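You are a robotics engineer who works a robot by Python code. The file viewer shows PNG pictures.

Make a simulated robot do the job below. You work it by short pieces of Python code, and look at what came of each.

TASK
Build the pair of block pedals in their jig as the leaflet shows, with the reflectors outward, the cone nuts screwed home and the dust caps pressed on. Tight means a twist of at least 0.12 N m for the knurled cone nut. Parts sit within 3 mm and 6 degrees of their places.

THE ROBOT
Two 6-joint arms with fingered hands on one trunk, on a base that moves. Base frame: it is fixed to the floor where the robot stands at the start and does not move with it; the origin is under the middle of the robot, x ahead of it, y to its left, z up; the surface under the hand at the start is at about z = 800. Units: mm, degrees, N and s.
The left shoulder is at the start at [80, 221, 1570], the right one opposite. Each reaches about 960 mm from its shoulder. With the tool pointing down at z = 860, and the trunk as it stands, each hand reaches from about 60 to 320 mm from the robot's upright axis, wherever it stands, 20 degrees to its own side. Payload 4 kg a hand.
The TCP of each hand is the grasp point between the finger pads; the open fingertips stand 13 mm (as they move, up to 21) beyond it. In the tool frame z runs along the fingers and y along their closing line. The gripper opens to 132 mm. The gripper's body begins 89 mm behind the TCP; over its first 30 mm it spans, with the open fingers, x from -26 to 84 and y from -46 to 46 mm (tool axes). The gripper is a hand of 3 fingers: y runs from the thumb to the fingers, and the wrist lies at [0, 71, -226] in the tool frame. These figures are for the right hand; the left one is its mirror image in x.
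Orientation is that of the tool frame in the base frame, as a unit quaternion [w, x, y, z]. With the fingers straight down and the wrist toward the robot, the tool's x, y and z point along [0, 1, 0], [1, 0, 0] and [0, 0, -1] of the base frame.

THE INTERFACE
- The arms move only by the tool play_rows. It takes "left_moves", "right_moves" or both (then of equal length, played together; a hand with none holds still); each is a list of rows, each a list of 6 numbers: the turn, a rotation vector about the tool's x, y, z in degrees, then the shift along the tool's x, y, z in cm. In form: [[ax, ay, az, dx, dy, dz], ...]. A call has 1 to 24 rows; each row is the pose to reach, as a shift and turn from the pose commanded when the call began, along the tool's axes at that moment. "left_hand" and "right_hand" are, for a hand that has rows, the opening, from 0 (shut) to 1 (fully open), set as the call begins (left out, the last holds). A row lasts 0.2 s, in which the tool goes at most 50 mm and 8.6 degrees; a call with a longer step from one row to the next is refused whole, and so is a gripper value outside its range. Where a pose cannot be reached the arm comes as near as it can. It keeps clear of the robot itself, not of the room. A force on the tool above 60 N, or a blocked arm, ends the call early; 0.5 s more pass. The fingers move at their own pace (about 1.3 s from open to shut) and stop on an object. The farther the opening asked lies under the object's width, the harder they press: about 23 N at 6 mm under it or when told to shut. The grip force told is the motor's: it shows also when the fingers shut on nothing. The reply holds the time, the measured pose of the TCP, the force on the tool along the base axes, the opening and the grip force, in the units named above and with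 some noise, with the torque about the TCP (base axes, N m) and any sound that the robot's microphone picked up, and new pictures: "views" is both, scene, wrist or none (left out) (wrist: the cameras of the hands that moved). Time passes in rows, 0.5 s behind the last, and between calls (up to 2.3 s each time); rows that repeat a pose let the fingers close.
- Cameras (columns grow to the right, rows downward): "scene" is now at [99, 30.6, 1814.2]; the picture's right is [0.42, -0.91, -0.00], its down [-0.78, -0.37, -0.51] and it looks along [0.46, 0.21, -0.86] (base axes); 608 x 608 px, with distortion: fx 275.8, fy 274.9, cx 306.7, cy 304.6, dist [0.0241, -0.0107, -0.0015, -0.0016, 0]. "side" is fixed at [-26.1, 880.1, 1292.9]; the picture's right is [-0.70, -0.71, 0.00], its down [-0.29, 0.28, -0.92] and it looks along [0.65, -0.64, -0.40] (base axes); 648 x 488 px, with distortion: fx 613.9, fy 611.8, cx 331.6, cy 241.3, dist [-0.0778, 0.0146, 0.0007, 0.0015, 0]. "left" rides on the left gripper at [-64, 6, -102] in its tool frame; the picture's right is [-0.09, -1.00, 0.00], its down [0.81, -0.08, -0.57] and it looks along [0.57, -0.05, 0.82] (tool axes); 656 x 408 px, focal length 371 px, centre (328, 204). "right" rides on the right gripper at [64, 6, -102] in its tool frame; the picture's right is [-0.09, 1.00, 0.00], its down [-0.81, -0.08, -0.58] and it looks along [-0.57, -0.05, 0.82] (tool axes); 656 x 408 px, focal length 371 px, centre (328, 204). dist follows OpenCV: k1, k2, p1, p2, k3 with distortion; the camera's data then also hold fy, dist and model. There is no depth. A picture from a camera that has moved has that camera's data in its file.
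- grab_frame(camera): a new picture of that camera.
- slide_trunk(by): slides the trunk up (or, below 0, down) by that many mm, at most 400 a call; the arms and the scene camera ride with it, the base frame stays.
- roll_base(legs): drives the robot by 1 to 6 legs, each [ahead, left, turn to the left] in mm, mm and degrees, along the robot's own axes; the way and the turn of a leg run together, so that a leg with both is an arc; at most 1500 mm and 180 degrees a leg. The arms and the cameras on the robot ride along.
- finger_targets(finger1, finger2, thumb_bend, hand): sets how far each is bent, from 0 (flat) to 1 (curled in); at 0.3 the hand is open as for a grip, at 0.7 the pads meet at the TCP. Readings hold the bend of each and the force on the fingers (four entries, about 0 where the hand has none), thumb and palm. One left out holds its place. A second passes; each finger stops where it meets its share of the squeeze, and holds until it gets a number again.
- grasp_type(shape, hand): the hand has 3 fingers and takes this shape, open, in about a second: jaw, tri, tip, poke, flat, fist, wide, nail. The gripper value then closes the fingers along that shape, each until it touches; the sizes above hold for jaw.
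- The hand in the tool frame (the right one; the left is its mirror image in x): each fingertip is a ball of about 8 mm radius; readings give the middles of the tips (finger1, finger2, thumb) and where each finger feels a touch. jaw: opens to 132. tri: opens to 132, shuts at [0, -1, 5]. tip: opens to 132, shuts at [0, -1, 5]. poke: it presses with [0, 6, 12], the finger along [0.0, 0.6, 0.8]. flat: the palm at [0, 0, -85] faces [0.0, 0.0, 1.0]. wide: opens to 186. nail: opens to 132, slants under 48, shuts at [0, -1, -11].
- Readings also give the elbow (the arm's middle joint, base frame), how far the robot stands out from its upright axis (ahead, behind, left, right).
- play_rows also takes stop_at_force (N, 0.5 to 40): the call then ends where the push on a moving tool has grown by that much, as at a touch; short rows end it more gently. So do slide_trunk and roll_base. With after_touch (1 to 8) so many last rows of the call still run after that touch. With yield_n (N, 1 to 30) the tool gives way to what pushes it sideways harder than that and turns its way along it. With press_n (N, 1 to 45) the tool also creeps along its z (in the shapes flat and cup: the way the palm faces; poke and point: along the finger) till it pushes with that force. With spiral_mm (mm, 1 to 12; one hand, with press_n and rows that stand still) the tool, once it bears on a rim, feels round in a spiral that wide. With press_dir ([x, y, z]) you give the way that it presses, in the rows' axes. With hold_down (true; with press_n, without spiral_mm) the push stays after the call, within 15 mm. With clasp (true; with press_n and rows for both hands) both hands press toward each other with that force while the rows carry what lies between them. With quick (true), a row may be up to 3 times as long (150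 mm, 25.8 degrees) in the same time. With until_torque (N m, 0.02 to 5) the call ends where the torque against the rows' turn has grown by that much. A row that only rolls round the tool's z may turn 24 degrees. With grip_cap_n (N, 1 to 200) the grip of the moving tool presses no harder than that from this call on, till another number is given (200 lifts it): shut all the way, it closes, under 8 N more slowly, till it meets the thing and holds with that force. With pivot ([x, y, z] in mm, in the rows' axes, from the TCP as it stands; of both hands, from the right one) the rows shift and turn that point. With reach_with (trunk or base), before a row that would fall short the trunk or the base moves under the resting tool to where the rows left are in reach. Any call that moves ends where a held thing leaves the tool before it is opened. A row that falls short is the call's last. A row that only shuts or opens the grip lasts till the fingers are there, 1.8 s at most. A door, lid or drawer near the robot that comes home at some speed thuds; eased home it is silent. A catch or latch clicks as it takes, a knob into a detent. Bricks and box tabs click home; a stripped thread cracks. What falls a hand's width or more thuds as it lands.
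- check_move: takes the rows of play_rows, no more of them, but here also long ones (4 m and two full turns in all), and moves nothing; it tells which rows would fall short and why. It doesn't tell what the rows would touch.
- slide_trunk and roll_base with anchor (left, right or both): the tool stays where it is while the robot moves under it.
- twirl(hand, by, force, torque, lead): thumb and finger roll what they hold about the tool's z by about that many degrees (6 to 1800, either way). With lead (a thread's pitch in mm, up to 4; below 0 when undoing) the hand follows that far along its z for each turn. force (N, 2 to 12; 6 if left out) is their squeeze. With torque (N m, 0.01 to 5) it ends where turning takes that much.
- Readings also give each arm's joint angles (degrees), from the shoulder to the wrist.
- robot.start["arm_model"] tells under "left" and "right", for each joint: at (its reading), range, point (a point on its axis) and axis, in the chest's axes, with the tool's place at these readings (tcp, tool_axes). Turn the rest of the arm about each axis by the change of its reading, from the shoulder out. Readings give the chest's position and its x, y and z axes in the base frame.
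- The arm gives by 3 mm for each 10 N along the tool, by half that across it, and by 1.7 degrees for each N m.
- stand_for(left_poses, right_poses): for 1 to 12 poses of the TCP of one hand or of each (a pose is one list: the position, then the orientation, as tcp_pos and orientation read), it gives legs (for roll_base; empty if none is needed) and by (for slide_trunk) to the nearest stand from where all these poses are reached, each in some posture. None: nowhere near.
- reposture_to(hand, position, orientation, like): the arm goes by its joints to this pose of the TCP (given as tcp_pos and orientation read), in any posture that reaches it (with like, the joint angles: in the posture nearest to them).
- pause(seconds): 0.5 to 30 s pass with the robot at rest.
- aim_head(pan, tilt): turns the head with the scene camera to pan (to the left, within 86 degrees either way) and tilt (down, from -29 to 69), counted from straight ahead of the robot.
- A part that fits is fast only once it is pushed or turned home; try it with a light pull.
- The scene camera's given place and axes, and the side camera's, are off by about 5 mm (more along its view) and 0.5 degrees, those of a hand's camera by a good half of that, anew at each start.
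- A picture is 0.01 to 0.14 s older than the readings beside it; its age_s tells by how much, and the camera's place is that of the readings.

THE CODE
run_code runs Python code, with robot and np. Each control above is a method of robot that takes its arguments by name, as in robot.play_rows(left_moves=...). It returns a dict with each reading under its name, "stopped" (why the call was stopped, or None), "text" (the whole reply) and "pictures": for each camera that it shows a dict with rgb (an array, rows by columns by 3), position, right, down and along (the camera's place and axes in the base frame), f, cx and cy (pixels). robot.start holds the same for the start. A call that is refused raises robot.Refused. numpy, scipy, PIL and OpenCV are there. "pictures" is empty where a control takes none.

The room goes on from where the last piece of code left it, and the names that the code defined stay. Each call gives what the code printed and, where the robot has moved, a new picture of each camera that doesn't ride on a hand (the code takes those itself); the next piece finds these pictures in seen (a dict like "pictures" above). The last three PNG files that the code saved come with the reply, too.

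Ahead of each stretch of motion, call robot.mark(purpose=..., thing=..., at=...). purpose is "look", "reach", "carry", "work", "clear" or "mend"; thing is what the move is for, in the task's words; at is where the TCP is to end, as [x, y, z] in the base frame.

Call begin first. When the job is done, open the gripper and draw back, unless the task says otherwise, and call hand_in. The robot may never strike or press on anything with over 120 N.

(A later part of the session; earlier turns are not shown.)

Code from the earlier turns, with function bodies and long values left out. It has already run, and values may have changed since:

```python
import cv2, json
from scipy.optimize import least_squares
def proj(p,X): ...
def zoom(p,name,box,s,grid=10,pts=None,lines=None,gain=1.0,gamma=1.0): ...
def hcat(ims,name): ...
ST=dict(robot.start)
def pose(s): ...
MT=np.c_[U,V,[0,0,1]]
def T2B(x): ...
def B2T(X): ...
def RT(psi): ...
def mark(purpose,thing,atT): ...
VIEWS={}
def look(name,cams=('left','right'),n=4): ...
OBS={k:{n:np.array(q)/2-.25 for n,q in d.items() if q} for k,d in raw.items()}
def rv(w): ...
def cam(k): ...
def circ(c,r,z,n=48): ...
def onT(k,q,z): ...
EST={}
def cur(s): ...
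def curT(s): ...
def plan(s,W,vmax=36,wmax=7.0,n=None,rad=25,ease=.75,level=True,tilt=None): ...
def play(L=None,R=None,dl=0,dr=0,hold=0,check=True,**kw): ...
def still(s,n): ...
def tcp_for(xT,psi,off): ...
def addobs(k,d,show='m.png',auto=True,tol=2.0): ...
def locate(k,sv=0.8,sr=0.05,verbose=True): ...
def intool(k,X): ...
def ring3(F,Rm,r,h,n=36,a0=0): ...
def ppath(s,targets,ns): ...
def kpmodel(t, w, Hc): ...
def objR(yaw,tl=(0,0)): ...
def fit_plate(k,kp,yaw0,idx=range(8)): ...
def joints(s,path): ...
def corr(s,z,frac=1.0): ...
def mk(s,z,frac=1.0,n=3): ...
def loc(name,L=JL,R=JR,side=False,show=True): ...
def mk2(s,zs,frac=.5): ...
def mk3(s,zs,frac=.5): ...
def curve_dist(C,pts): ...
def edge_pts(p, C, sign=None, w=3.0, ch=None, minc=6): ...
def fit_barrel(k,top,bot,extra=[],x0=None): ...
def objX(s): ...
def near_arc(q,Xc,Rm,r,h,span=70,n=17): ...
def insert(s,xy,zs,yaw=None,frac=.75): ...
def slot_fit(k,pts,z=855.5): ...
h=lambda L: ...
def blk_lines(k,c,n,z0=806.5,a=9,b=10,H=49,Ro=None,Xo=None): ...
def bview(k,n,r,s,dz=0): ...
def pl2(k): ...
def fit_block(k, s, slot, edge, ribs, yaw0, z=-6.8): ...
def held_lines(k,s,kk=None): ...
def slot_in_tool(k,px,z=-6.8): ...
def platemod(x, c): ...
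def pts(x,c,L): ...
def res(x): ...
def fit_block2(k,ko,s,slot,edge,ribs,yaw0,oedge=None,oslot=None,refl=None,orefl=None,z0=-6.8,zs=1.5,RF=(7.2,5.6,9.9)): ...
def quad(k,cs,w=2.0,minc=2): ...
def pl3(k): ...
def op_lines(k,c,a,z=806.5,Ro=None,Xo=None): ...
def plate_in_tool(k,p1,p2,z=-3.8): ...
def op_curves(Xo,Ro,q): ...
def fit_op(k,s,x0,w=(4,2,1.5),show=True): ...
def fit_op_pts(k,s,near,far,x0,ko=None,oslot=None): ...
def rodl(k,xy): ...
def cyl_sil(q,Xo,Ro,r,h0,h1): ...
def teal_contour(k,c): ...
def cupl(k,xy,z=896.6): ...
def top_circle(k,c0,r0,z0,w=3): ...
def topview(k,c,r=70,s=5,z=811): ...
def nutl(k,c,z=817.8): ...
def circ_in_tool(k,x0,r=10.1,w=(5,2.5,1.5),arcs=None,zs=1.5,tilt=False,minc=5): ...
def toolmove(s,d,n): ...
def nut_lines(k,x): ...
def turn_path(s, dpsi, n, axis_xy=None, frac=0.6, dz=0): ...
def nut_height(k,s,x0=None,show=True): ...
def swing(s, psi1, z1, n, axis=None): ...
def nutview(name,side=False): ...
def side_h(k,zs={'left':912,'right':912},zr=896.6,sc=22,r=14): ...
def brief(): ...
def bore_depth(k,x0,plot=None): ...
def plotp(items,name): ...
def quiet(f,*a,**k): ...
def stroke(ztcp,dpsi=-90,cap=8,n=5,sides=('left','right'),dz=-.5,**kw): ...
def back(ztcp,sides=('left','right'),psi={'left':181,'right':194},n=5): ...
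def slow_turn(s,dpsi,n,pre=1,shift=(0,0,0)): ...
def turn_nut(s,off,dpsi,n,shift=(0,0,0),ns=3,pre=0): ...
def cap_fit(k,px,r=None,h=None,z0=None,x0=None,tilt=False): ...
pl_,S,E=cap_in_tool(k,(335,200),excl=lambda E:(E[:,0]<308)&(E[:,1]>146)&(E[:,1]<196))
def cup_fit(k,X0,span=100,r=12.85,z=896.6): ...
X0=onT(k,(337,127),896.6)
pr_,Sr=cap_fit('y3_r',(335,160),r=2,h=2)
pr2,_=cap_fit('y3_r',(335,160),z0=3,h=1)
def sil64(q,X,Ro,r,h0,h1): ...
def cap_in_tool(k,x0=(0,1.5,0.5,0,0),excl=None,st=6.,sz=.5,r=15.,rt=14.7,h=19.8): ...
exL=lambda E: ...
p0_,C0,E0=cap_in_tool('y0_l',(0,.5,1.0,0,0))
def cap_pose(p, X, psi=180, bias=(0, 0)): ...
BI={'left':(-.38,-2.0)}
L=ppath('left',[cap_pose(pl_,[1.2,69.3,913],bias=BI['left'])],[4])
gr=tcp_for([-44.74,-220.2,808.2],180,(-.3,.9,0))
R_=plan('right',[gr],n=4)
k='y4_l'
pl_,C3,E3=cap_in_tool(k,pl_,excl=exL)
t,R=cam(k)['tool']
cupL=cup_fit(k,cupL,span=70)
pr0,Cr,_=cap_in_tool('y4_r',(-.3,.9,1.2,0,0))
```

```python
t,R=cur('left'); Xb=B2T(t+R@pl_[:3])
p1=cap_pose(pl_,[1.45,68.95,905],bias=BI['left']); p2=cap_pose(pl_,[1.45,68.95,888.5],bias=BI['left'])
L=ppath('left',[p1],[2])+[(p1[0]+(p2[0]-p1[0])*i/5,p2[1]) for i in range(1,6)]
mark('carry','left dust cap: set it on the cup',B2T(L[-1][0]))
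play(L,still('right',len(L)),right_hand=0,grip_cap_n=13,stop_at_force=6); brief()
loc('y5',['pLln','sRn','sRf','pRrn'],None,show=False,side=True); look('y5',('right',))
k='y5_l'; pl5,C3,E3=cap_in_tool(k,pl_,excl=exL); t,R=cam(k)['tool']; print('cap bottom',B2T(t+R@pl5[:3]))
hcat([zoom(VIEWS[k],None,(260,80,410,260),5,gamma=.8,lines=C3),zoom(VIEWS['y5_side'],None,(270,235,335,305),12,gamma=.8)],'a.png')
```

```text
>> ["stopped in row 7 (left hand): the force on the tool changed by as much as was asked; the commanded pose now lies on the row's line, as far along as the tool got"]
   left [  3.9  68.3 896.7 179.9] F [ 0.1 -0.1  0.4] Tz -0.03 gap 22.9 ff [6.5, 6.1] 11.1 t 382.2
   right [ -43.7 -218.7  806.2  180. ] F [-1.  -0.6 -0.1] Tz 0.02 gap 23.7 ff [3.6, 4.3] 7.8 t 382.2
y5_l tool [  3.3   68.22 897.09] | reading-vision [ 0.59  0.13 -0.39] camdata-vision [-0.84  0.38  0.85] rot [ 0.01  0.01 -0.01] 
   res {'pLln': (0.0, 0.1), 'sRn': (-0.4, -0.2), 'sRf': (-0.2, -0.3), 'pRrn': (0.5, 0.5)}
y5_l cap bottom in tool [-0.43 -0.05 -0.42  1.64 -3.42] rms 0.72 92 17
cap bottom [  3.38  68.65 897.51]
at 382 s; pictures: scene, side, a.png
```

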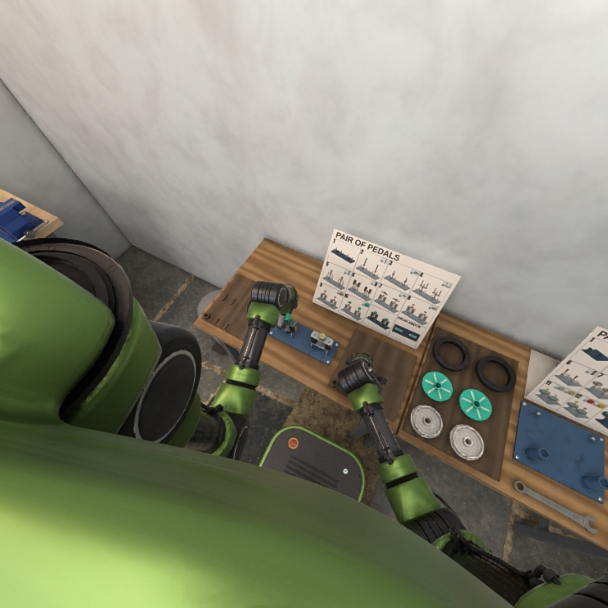

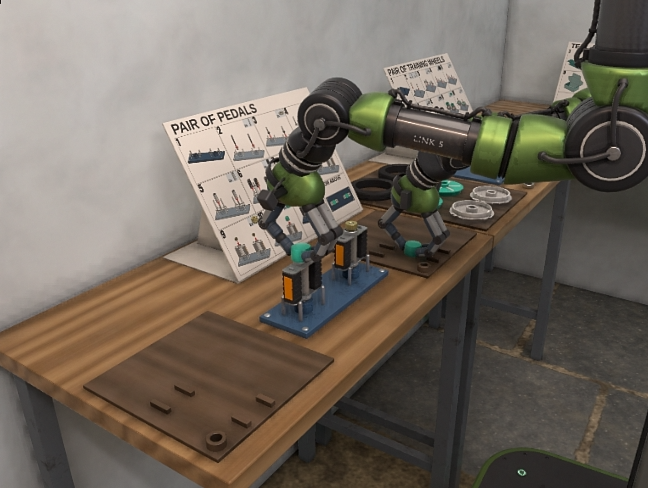

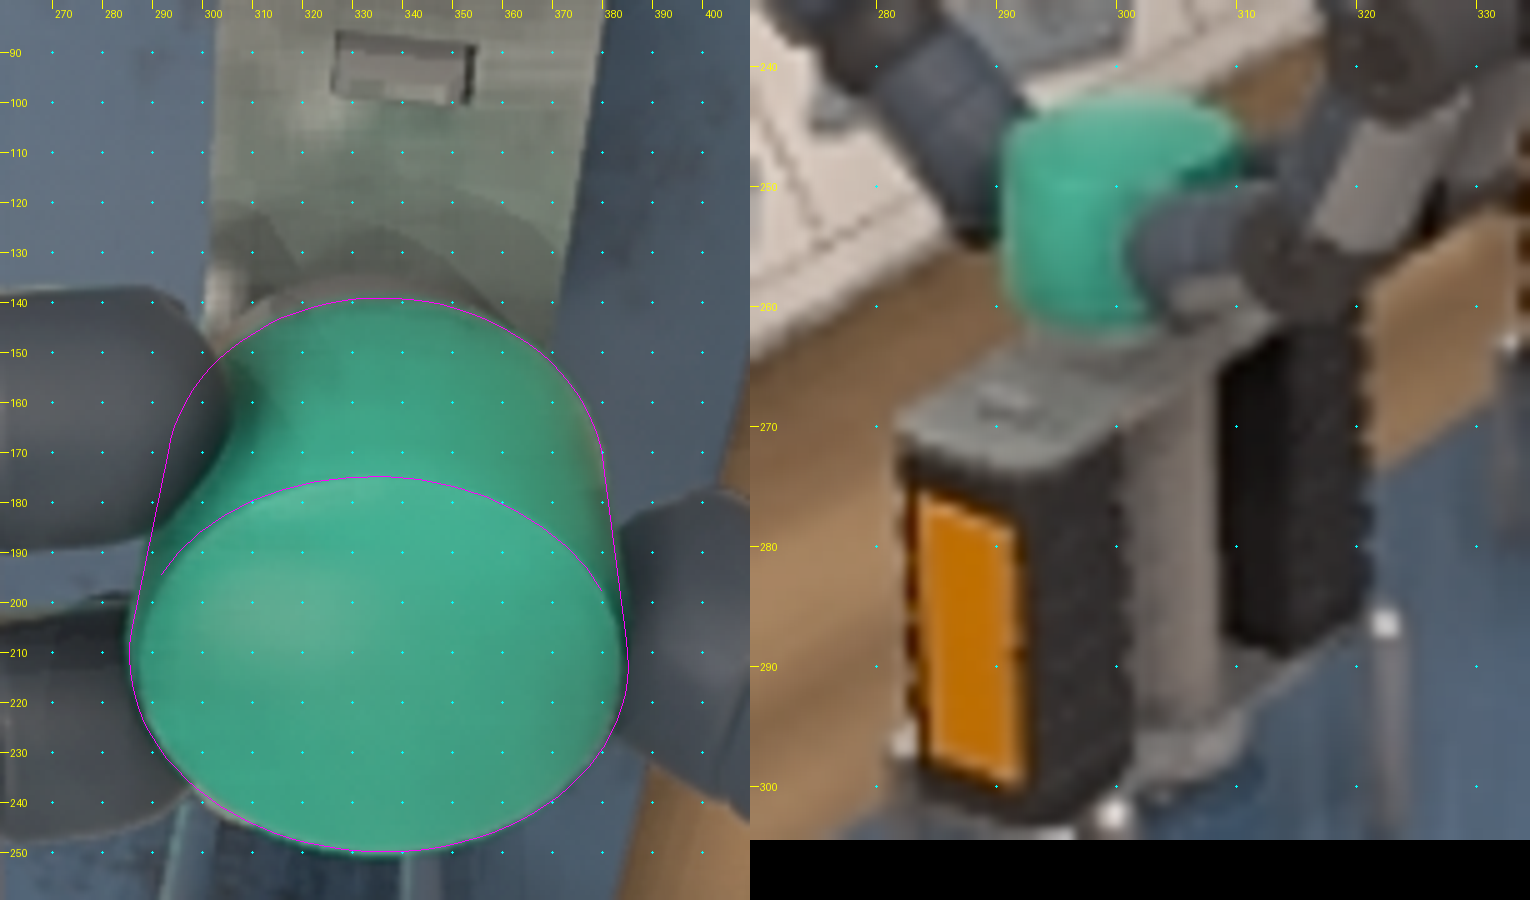

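```python
for k,px in(('y3_l',(341.7,63)),('y4_l',(348.6,83)),('y5_l',(340,93))): print(k,'slot',onT(k,px,890.3),onT(k,px,892))
k='y5_l'
for nm,pts in(('y5_l',[(302.2,100),(377.5,100)]),('y4_l',[(314.5,100),(380.6,100)]),('y3_l',[(312,85),(367,85)])): print(nm,[np.round(onT(nm,p,890.3),2) for p in pts])
ls=[near_arc(cam(k),T2B([1.5,68.9,890.3]),MT,12.85,0,span=80)]
hcat([zoom(VIEWS[k],None,(285,70,395,170),7,gamma=1.2,gain=1.5),zoom(VIEWS[k],None,(285,70,395,170),7,gamma=1.2,gain=1.5,lines=ls)],'a.png')
zoom(VIEWS['y4_l'],'b.png',(295,60,405,160),7,gamma=1.2,gain=1.5,lines=[near_arc(cam('y4_l'),T2B([1.5,68.9,890.3]),MT,12.85,0,span=80)])
```

```text
y3_l slot [  0.6   95.71 890.3 ] [  0.5   96.14 892.  ]
y4_l slot [  0.58  95.3  890.3 ] [  0.58  95.8  892.  ]
y5_l slot [  1.27  95.66 890.3 ] [  1.27  96.23 892.  ]
y5_l [array([-10.57,  91.98, 890.3 ]), array([ 13.37,  94.81, 890.3 ])]
y4_l [array([-11.14,  87.58, 890.3 ]), array([ 12.93,  90.64, 890.3 ])]
y3_l [array([-11.05,  85.38, 890.3 ]), array([ 12.5,  87.7, 890.3])]
at 382 s; pictures: a.png, b.png
```

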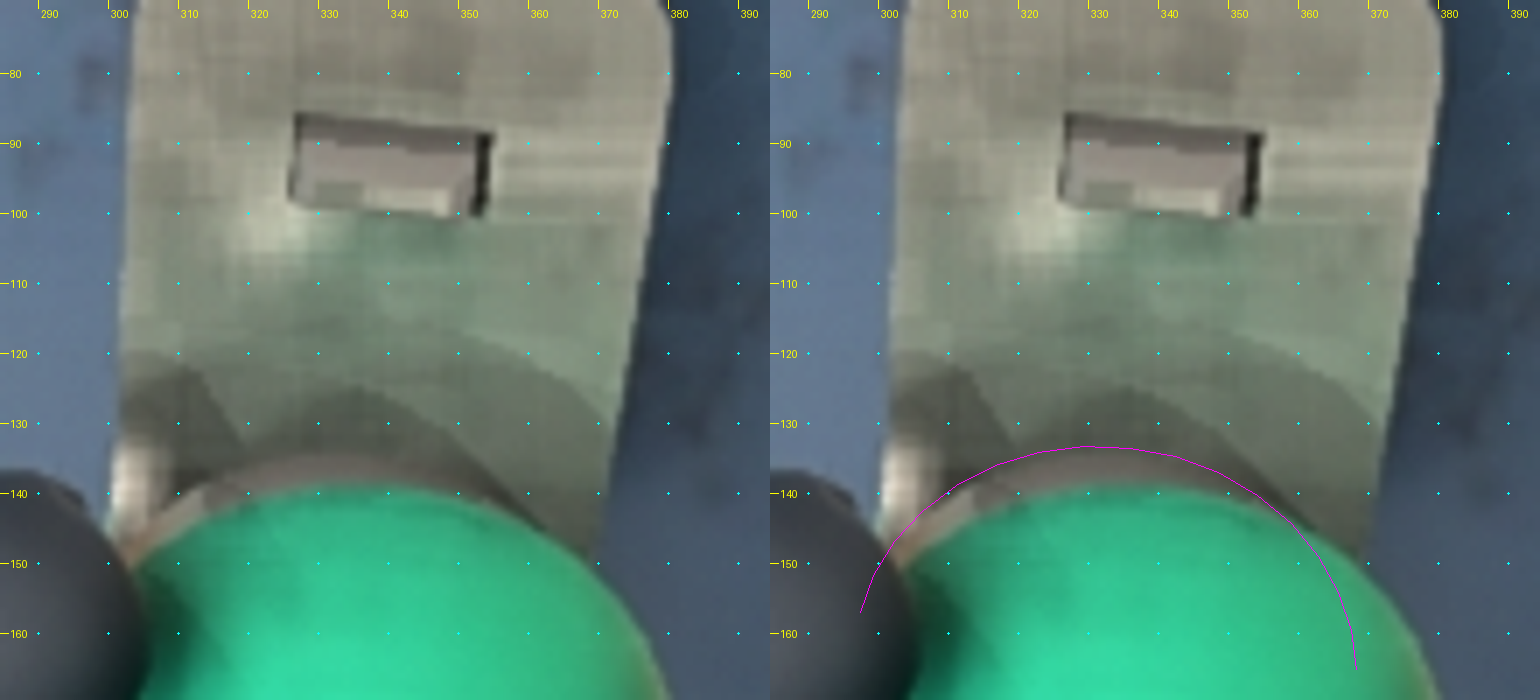

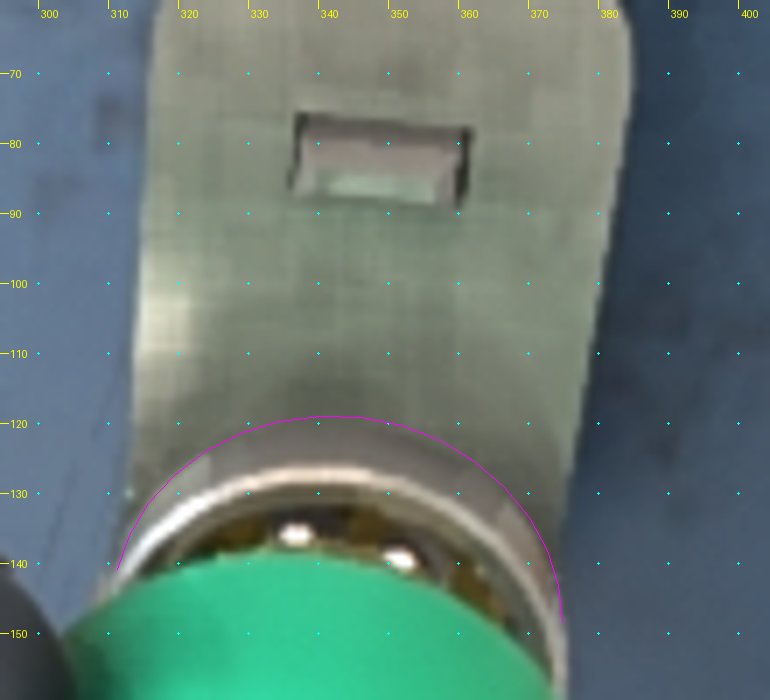

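```python
p1=cap_pose(pl5,[2.1,68.8,897.6],bias=BI['left']); p2=cap_pose(pl5,[2.1,68.8,886.5],bias=BI['left'])
L=[p1,p1]+[(p1[0]+(p2[0]-p1[0])*i/4,p2[1]) for i in range(1,5)]
mark('work','left dust cap: press on',B2T(L[-1][0]))
play(L,None,stop_at_force=14,grip_cap_n=18); brief()
loc('y6',['pLln','sRn','sRf','pRrn'],None,show=False,side=True)
k='y6_l'; pl6,C3,E3=cap_in_tool(k,pl5,excl=exL,sz=2); t,R=cam(k)['tool']; print('cap bottom',B2T(t+R@pl6[:3]),ST['left_touch'])
hcat([zoom(VIEWS[k],None,(260,80,410,270),4.6,gamma=.8,lines=C3),zoom(VIEWS['y6_side'],None,(270,235,335,305),12,gamma=.8)],'a.png')
```

```text
left [  1.7  68.3 890.  179.8] F [-2.1 -0.2  7.5] Tz -0.02 gap 18.7 ff [9.5, 4.3] 14.5 t 384.0
   right [ -44.4 -219.5  806.6  180. ] F [-0.4  0.8  0.6] Tz -0.02 gap 18.2 ff [2.9, 5.6] 8.2 t 384.0
y6_l tool [  2.12  68.21 888.48] | reading-vision [-0.4   0.1   1.52] camdata-vision [-0.4   1.12  0.78] rot [0.02 0.   0.01] 
   res {'pLln': (-0.0, 0.1), 'sRn': (-0.2, -1.2), 'sRf': (-0.0, -0.2), 'pRrn': (0.4, 0.4)}
y6_l cap bottom in tool [-4.99 -0.15 -4.35  8.23 -6.8 ] rms 0.97 59 9
cap bottom [  2.43  73.28 892.73] [[-8.7, 15.2, -6.2], [8.8, 9.9, -6.2], [-1.1, -12.0, -13.3]]
at 384 s; pictures: scene, side, a.png
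```

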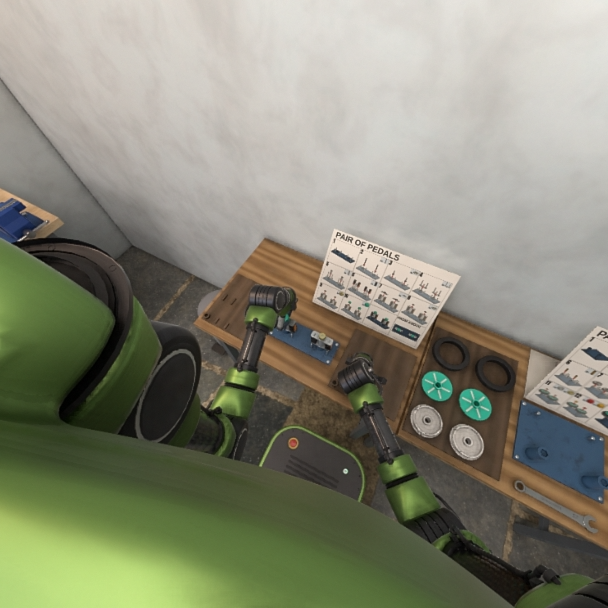

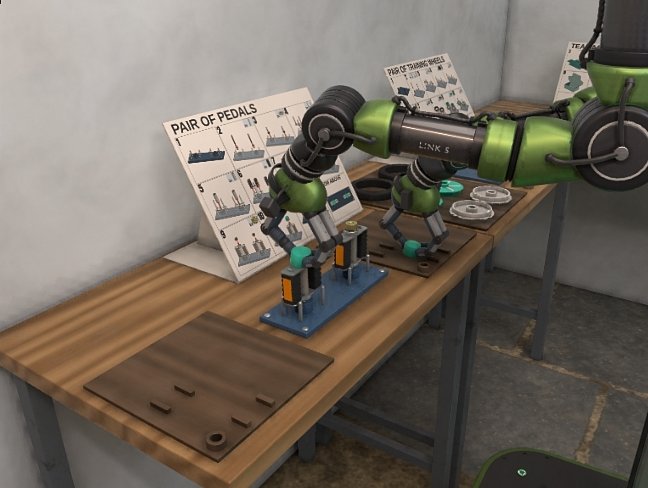

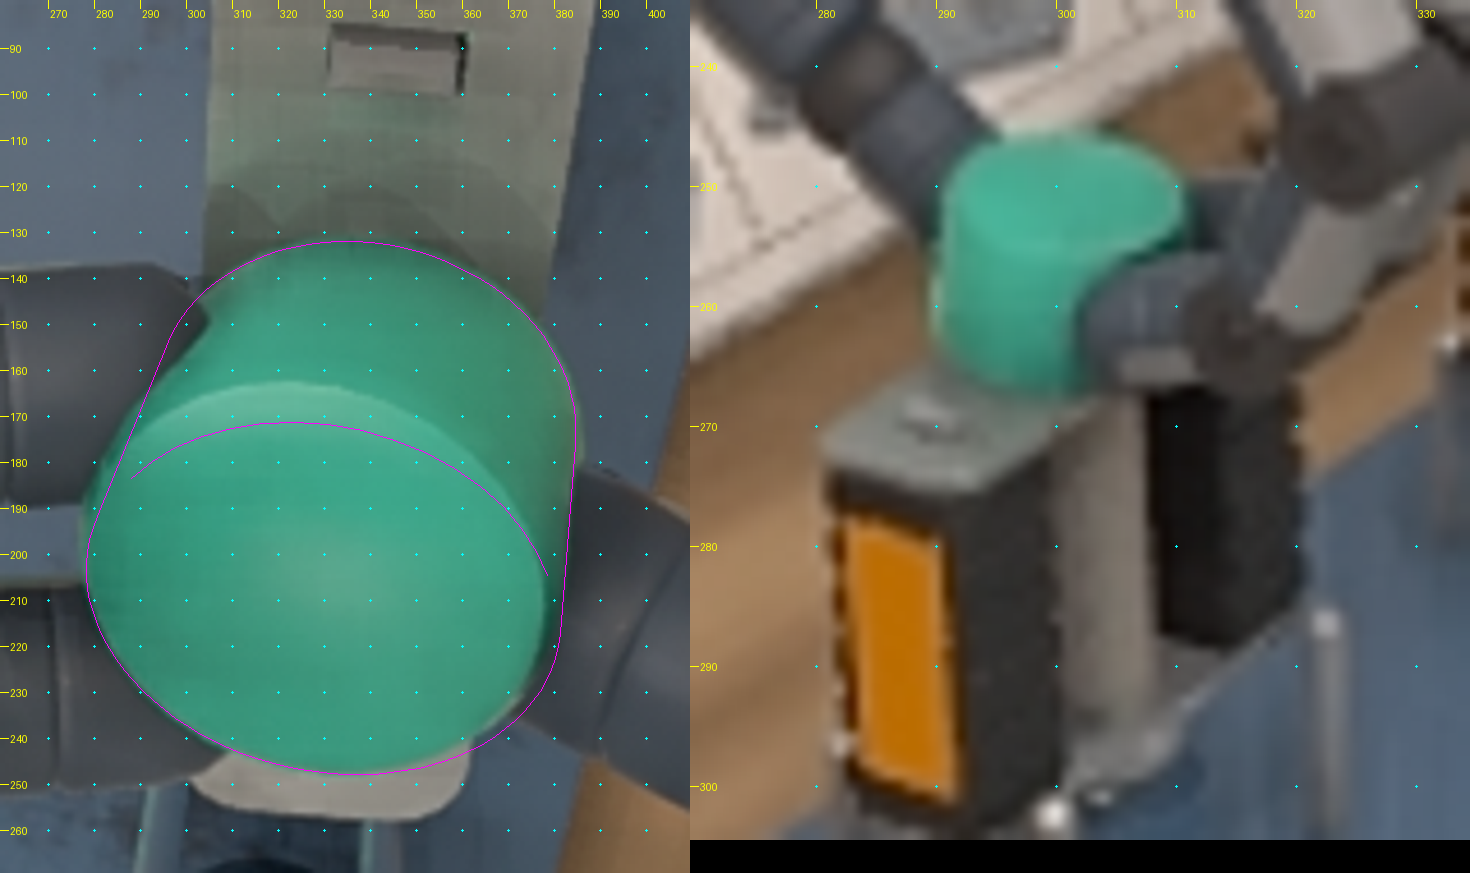

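```python
look('y6',('right',))
k='y6_l'
exL2=lambda E:((E[:,0]<308)&(E[:,1]>138)&(E[:,1]<180))|((E[:,0]>370)&(E[:,1]>180))
pl6,C3,E3=cap_in_tool(k,(-4.5,0,-4,10,4),excl=exL2,sz=5,st=30); t,R=cam(k)['tool']
def capw(k,p,bias):
    t,R=cam(k)['tool']; ax=MT.T@(R@rv(np.radians([p[3]-bias[0],p[4]-bias[1],0]))@[0,0,-1]); print('   bottom',B2T(t+R@p[:3]),'axis lean u,v deg',np.degrees(ax[:2]))
capw(k,pl6,BI['left'])
print('slot',onT(k,(345.5,93),890.3))
for s in('left','right'): print(ST[s+'_fingertips'],ST[s+'_touch'],ST[s+'_finger forces'])
hcat([zoom(VIEWS[k],None,(240,20,430,280),4,gamma=.8,lines=C3),zoom(VIEWS['y6_r'],None,(240,20,430,280),4,gamma=.8)],'a.png')
zoom(VIEWS['y5_r'],'b.png',(240,100,430,280),4,gamma=.8)
```

```text
y6_l cap bottom in tool [-4.38 -0.54 -4.79 11.14  2.3 ] rms 0.54 84 7
   bottom [  2.84  72.68 893.17] axis lean u,v deg [-9.55  5.4 ]
slot [  1.66  98.92 890.3 ]
[[-11.9, 17.8, -11.4], [11.9, 13.5, -12.7], [-0.2, -14.1, -14.3]] [[-8.7, 15.2, -6.2], [8.8, 9.9, -6.2], [-1.1, -12.0, -13.3]] [9.5, 4.3, 0.0, 0.0, 14.5, 0.0]
[[11.7, 14.4, -10.7], [-11.8, 19.2, -11.5], [0.5, -15.8, -14.0]] [[8.0, 8.5, -5.7], [-8.2, 14.8, -4.7], [-2.5, -13.5, -9.0]] [2.9, 5.6, 0.0, 0.0, 8.2, 0.0]
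at 384 s; pictures: a.png, b.png
```

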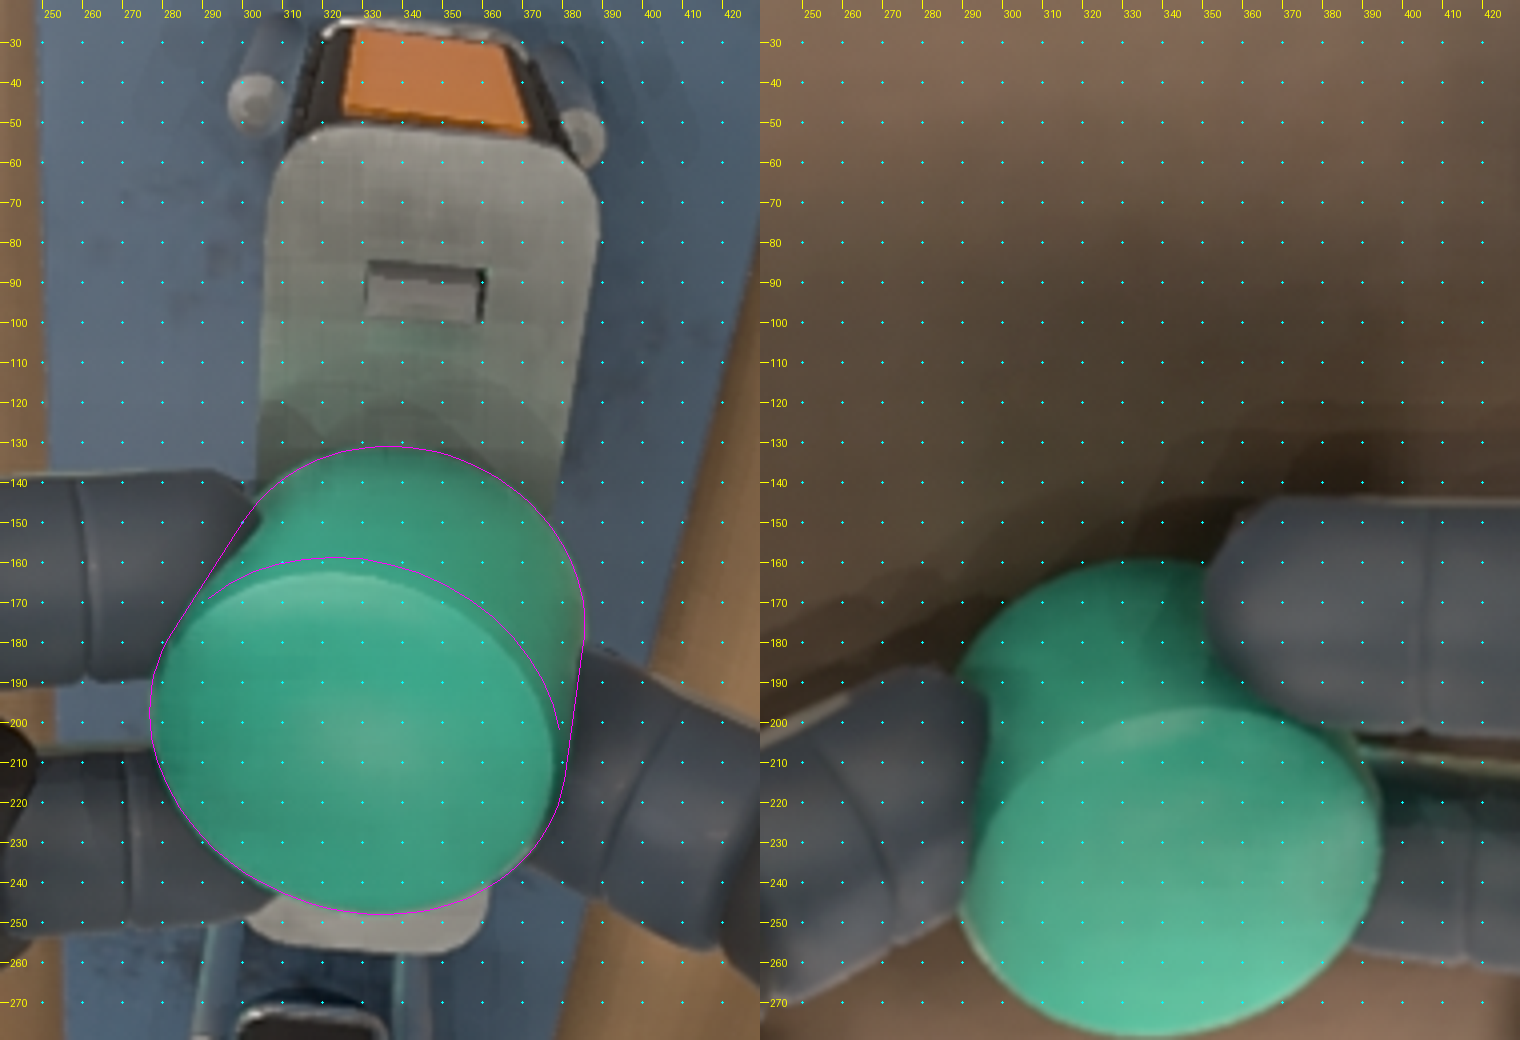

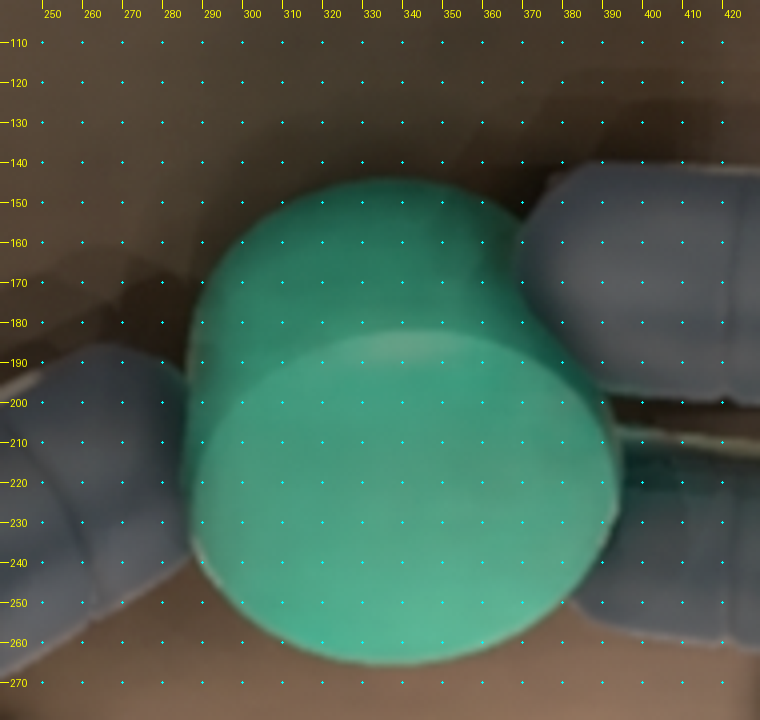

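```python
c=curT('left'); L=still('left',1)+plan('left',[[c[0]-.3,c[1]+1.5,905,180],[2.2,71.5,921,180]],n=4,rad=5)
mark('clear','left dust cap',B2T(L[-1][0]))
play(L,still('right',2),left_hand=.32,right_hand=.32); brief()
loc('y7',['pLln','sRn','sRf','pRrn','sLf'],None,show=False,side=True); look('y7',('right',))
k='y7_l'; t,R=cam(k)['tool']; x0=intool(k,T2B([2.5,72,893]))
pl7,C3,E3=cap_in_tool(k,(*x0,0,-2),sz=5,st=30); capw(k,pl7,BI['left'])
pr7,Cr,_=cap_in_tool('y7_r',(-2,.9,0,0,1.85))
hcat([zoom(VIEWS[k],None,(250,40,420,260),4,gamma=.8,lines=C3),zoom(VIEWS['y7_side'],None,(270,235,335,305),9,gamma=.8),zoom(VIEWS['y7_r'],None,(250,100,420,300),3,gamma=.8,lines=Cr)],'a.png')
```

```text
left [  2.6  73.1 919.5 180.3] F [ 0.1 -0.8  0.2] Tz -0.04 gap 41.8 ff [0.0, 0.1] 0.0 t 387.3
   right [ -43.8 -219.2  806.6  180. ] F [ 1.  -0.3  1.3] Tz 0.03 gap 42.3 ff [0.1, 1.8] 0.1 t 387.3
y7_l tool [  2.31  72.85 918.73] | reading-vision [0.27 0.28 0.77] camdata-vision [-0.1   0.8  -0.13] rot [ 0.    0.01 -0.02] 
   res {'pLln': (0.4, 0.4), 'sRn': (-0.4, -0.3), 'sRf': (-0.4, -0.2), 'pRrn': (0.4, 0.4), 'sLf': (-0.2, -0.3)}
y7_l cap bottom in tool [ 1.74  0.91 27.36 -1.08 -2.49] rms 0.57 91 16
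   bottom [  1.48  70.99 891.37] axis lean u,v deg [ 0.56 -0.24]
y7_r cap bottom in tool [-4.09  1.26 -0.16 -0.91  1.53] rms 0.67 118 15
at 387 s; pictures: scene, side, a.png
```

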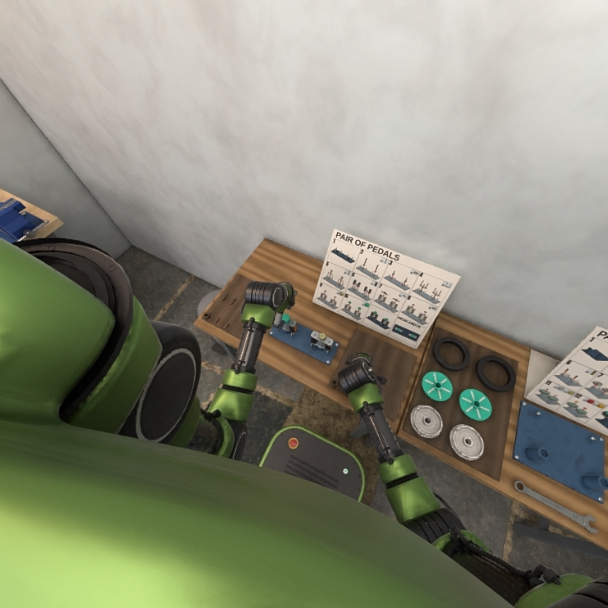

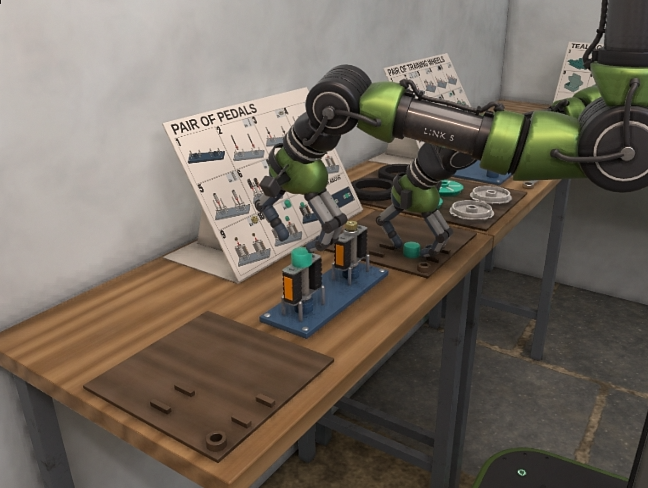

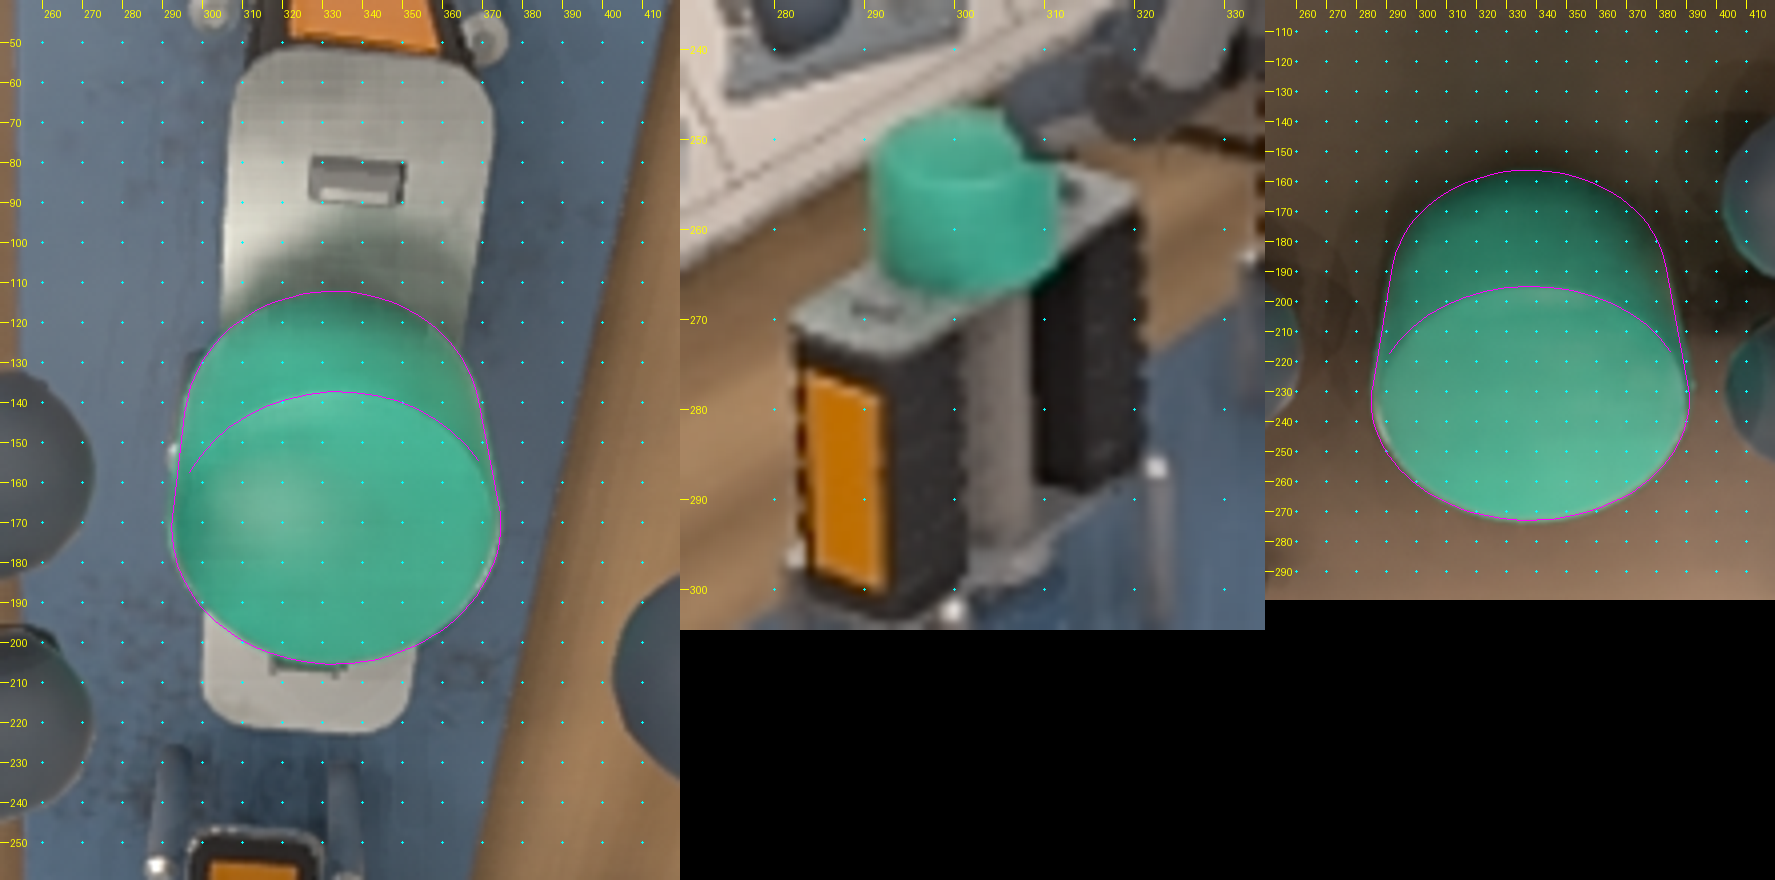

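```python
g=np.array([1.4,70.9,913.5,180]); L=plan('left',[g],n=3)
t,R=pose('right'); EST.pop('right',None); R_=[(t+R@np.array([-3.4,.3,-1.6])*w,R) for w in(.35,.8,1)]
mark('reach','left dust cap: fingertips over its top (right hand: centre on its cap)',g)
play(L,R_,left_hand=0,grip_cap_n=20); brief(); print(ST['left_fingertips'])
loc('y8',['pLln','sRn','sRf','pRrn','sLf'],None,show=False,side=True); look('y8',('right',))
pr8,Cr,_=cap_in_tool('y8_r',(-.7,.9,1.4,0,1.85))
hcat([zoom(VIEWS['y8_l'],None,(250,40,420,280),3.6,gamma=.8),zoom(VIEWS['y8_side'],None,(270,235,335,305),9,gamma=.8),zoom(VIEWS['y8_r'],None,(250,100,420,300),3,gamma=.8,lines=Cr)],'a.png')
```

```text
left [  1.8  70.9 915.5 179.8] F [-0.9 -0.2  0.1] Tz 0.01 gap 14.1 ff [0.0, 0.0] 0.1 t 388.5
   right [ -45.9 -215.   808.2  180. ] F [0.9 1.3 1.6] Tz -0.02 gap 42.2 ff [0.0, 1.2] 0.0 t 388.5
[[-12.2, 14.4, -11.1], [11.5, 17.7, -11.2], [0.5, -15.1, -11.7]]
y8_l tool [  0.96  70.86 914.52] | reading-vision [ 0.81 -0.01  0.98] camdata-vision [ 0.47 -0.3  -0.23] rot [ 0.01  0.01 -0.01] 
   res {'pLln': (0.0, 0.0), 'sRn': (-0.3, -0.3), 'sRf': (-0.4, -0.3), 'pRrn': (0.5, 0.4)}
y8_r cap bottom in tool [-0.66  0.22  0.62 -0.38  1.73] rms 0.82 121 17
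at 389 s; pictures: scene, side, a.png
```

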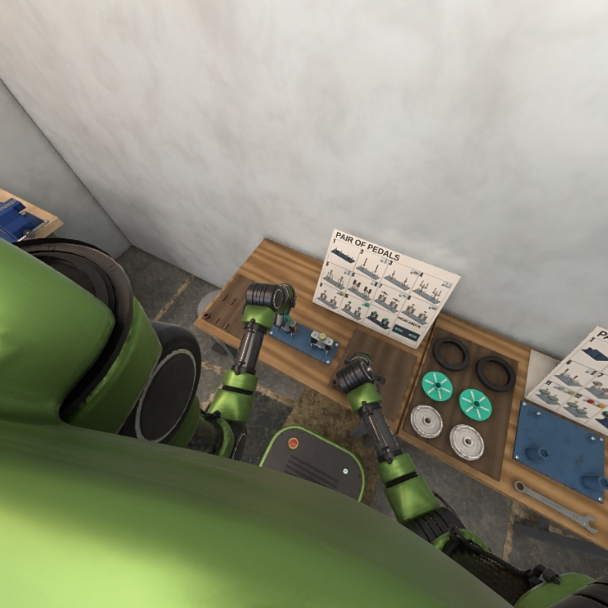

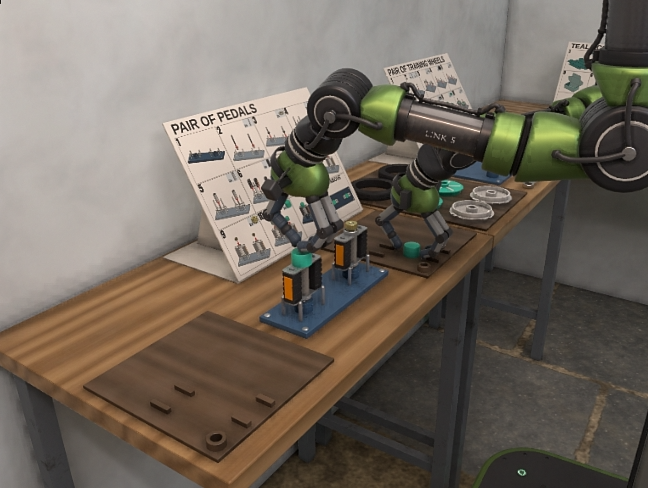

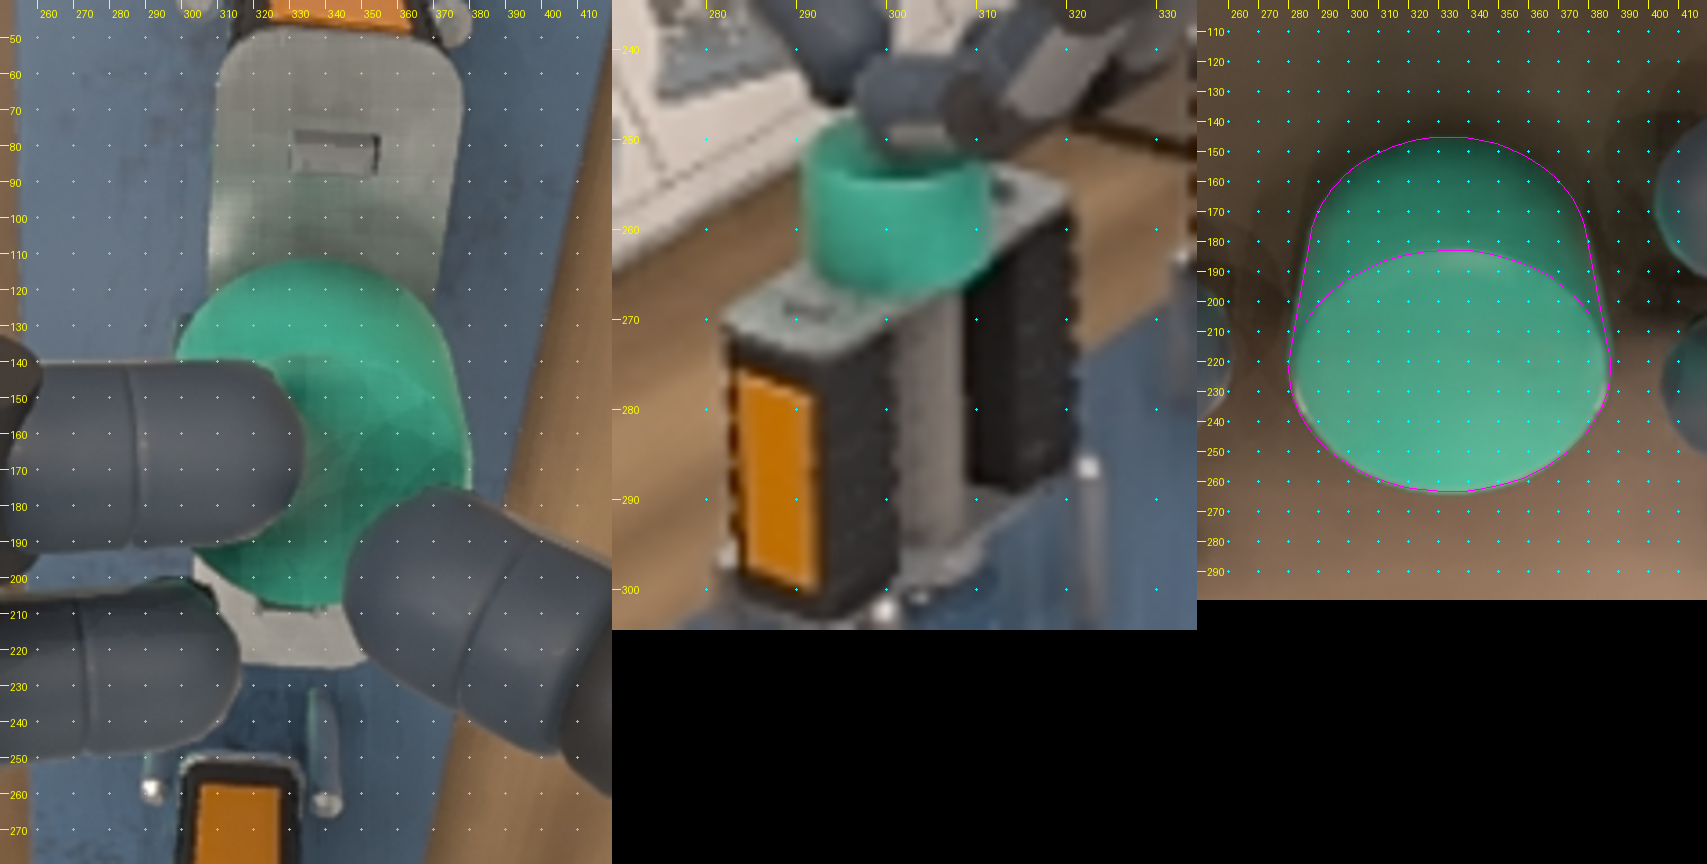

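```python
EST.pop('left',None)
mark('work','left dust cap: press home',[1.4,70.9,906])
play(still('left',9),None,left_hand=0,press_n=25); brief(); print(ST['left_fingertips'],ST['left_touch'],ST['left_wrist_torque'])
loc('y9',['pLln','sRn','sRf','pRrn','sLf'],None,show=False,side=True)
hcat([zoom(VIEWS['y9_l'],None,(250,40,420,280),3.6,gamma=.8),zoom(VIEWS['y9_side'],None,(270,235,335,305),12,gamma=.8)],'a.png')
```

```text
>> ['heard: snap']
   left [  1.8  70.3 904.6 179.8] F [-2.6 -0.5 25.5] Tz 0.01 gap 0.0 ff [0.0, 0.1] 0.0 t 390.8
   right [ -47.1 -217.   809.2  180. ] F [ 0.8  0.8 -0.1] Tz -0.01 gap 42.0 ff [0.0, 0.9] 0.0 t 390.8
[[-12.1, 0.6, -14.3], [11.8, 3.7, -14.9], [-0.3, 0.2, -17.3]] [[-8.7, 15.2, -6.2], [8.8, 9.9, -6.2], [-1.1, -12.0, -13.3]] [-0.03, 0.06, 0.01]
y9_l tool [  2.08  69.9  903.53] | reading-vision [-0.32  0.45  1.07] camdata-vision [-1.23  0.64  0.64] rot [ 0.01  0.01 -0.02] 
   res {'pLln': (0.2, 0.1), 'sRn': (-0.5, -0.4), 'sRf': (-0.3, -0.3), 'pRrn': (0.4, 0.3)}
at 391 s; pictures: scene, side, a.png
```

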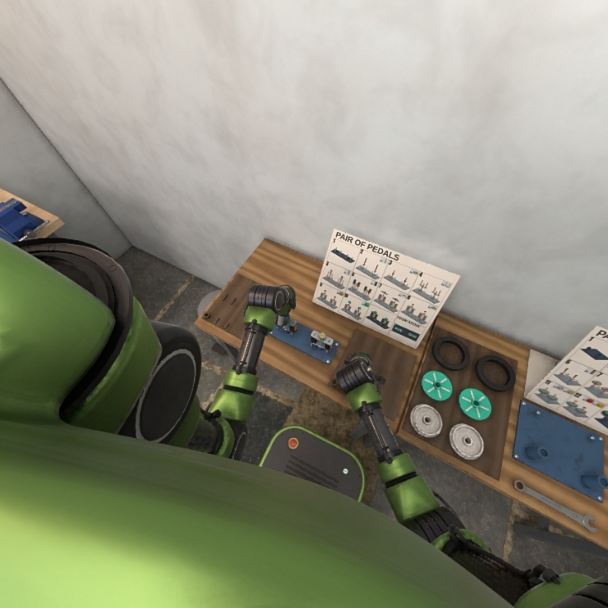

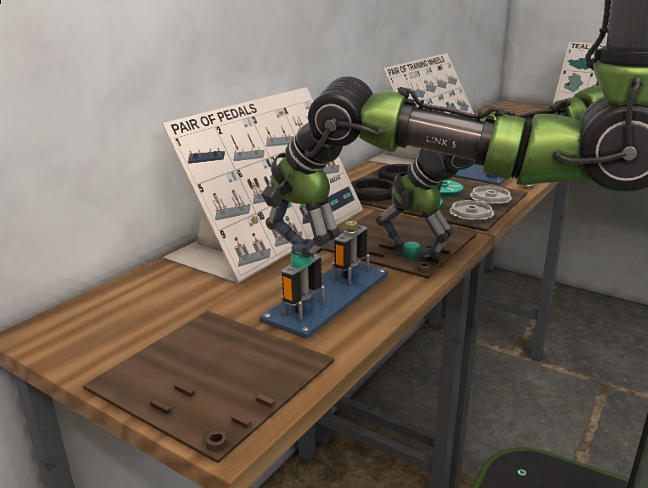

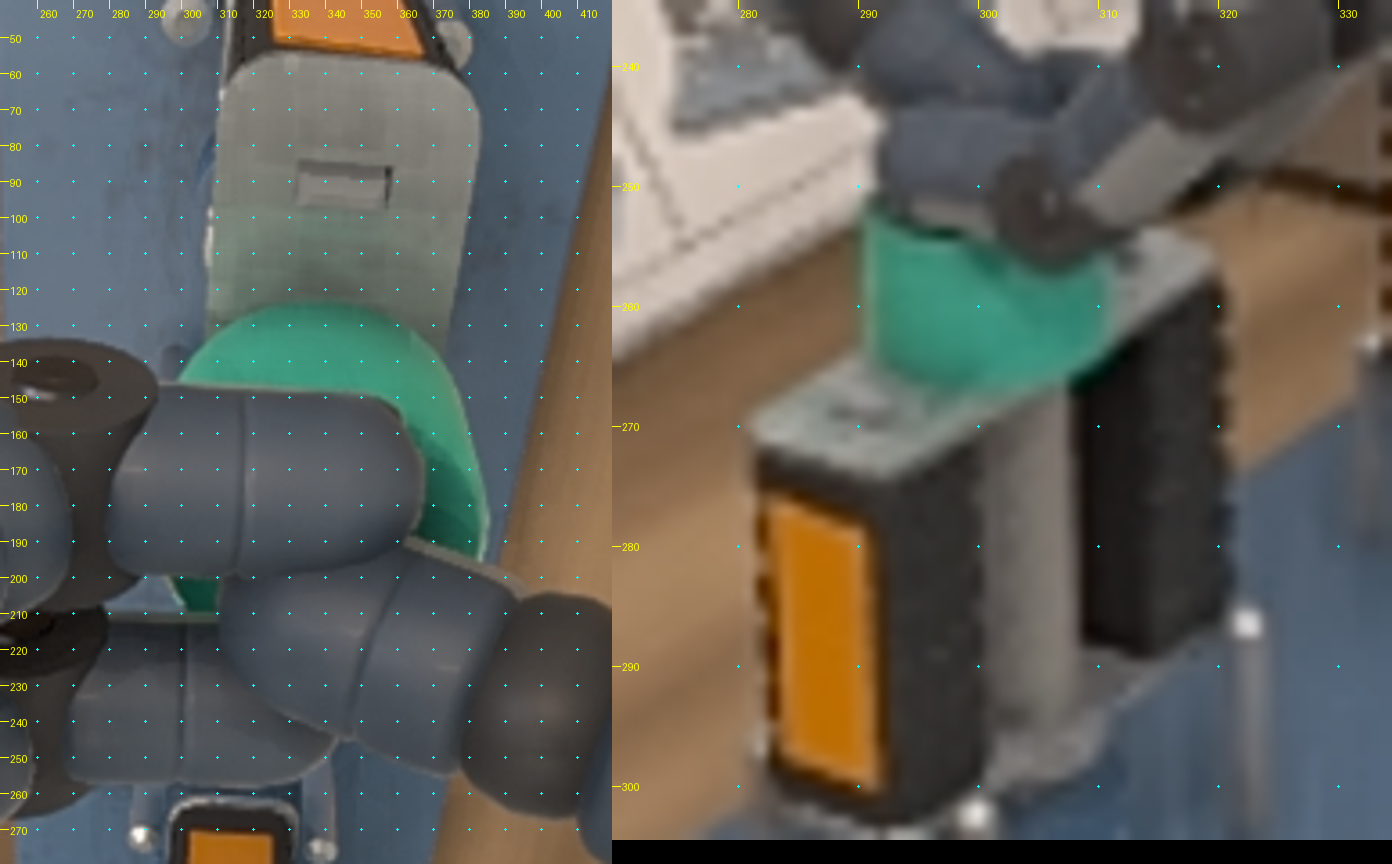

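```python
for k,px in(('y7_l',(338.8,85)),('y8_l',(342.8,82.2)),('y9_l',(345.5,91))): print(k,'slot',onT(k,px,890.3))
k='y9_l'; q=cam(k); X=np.array([1.5,70.5])
for w in(4,2):
    E=edge_pts(VIEWS[k],near_arc(q,T2B([*X,890.5]),MT,15,0,span=55),w=w,minc=5).reshape(-1,2)
    X=least_squares(lambda X:curve_dist(proj(q,circ(X,15,890.5)),E),X,loss='soft_l1',f_scale=.5).x
print('cap bottom',X)
```

```text
y7_l slot [  1.06  95.98 890.3 ]
y8_l slot [  0.96  96.46 890.3 ]
y9_l slot [  2.64  96.1  890.3 ]
cap bottom [ 2.68 69.91]
at 391 s; pictures: none, as the robot has not moved
```

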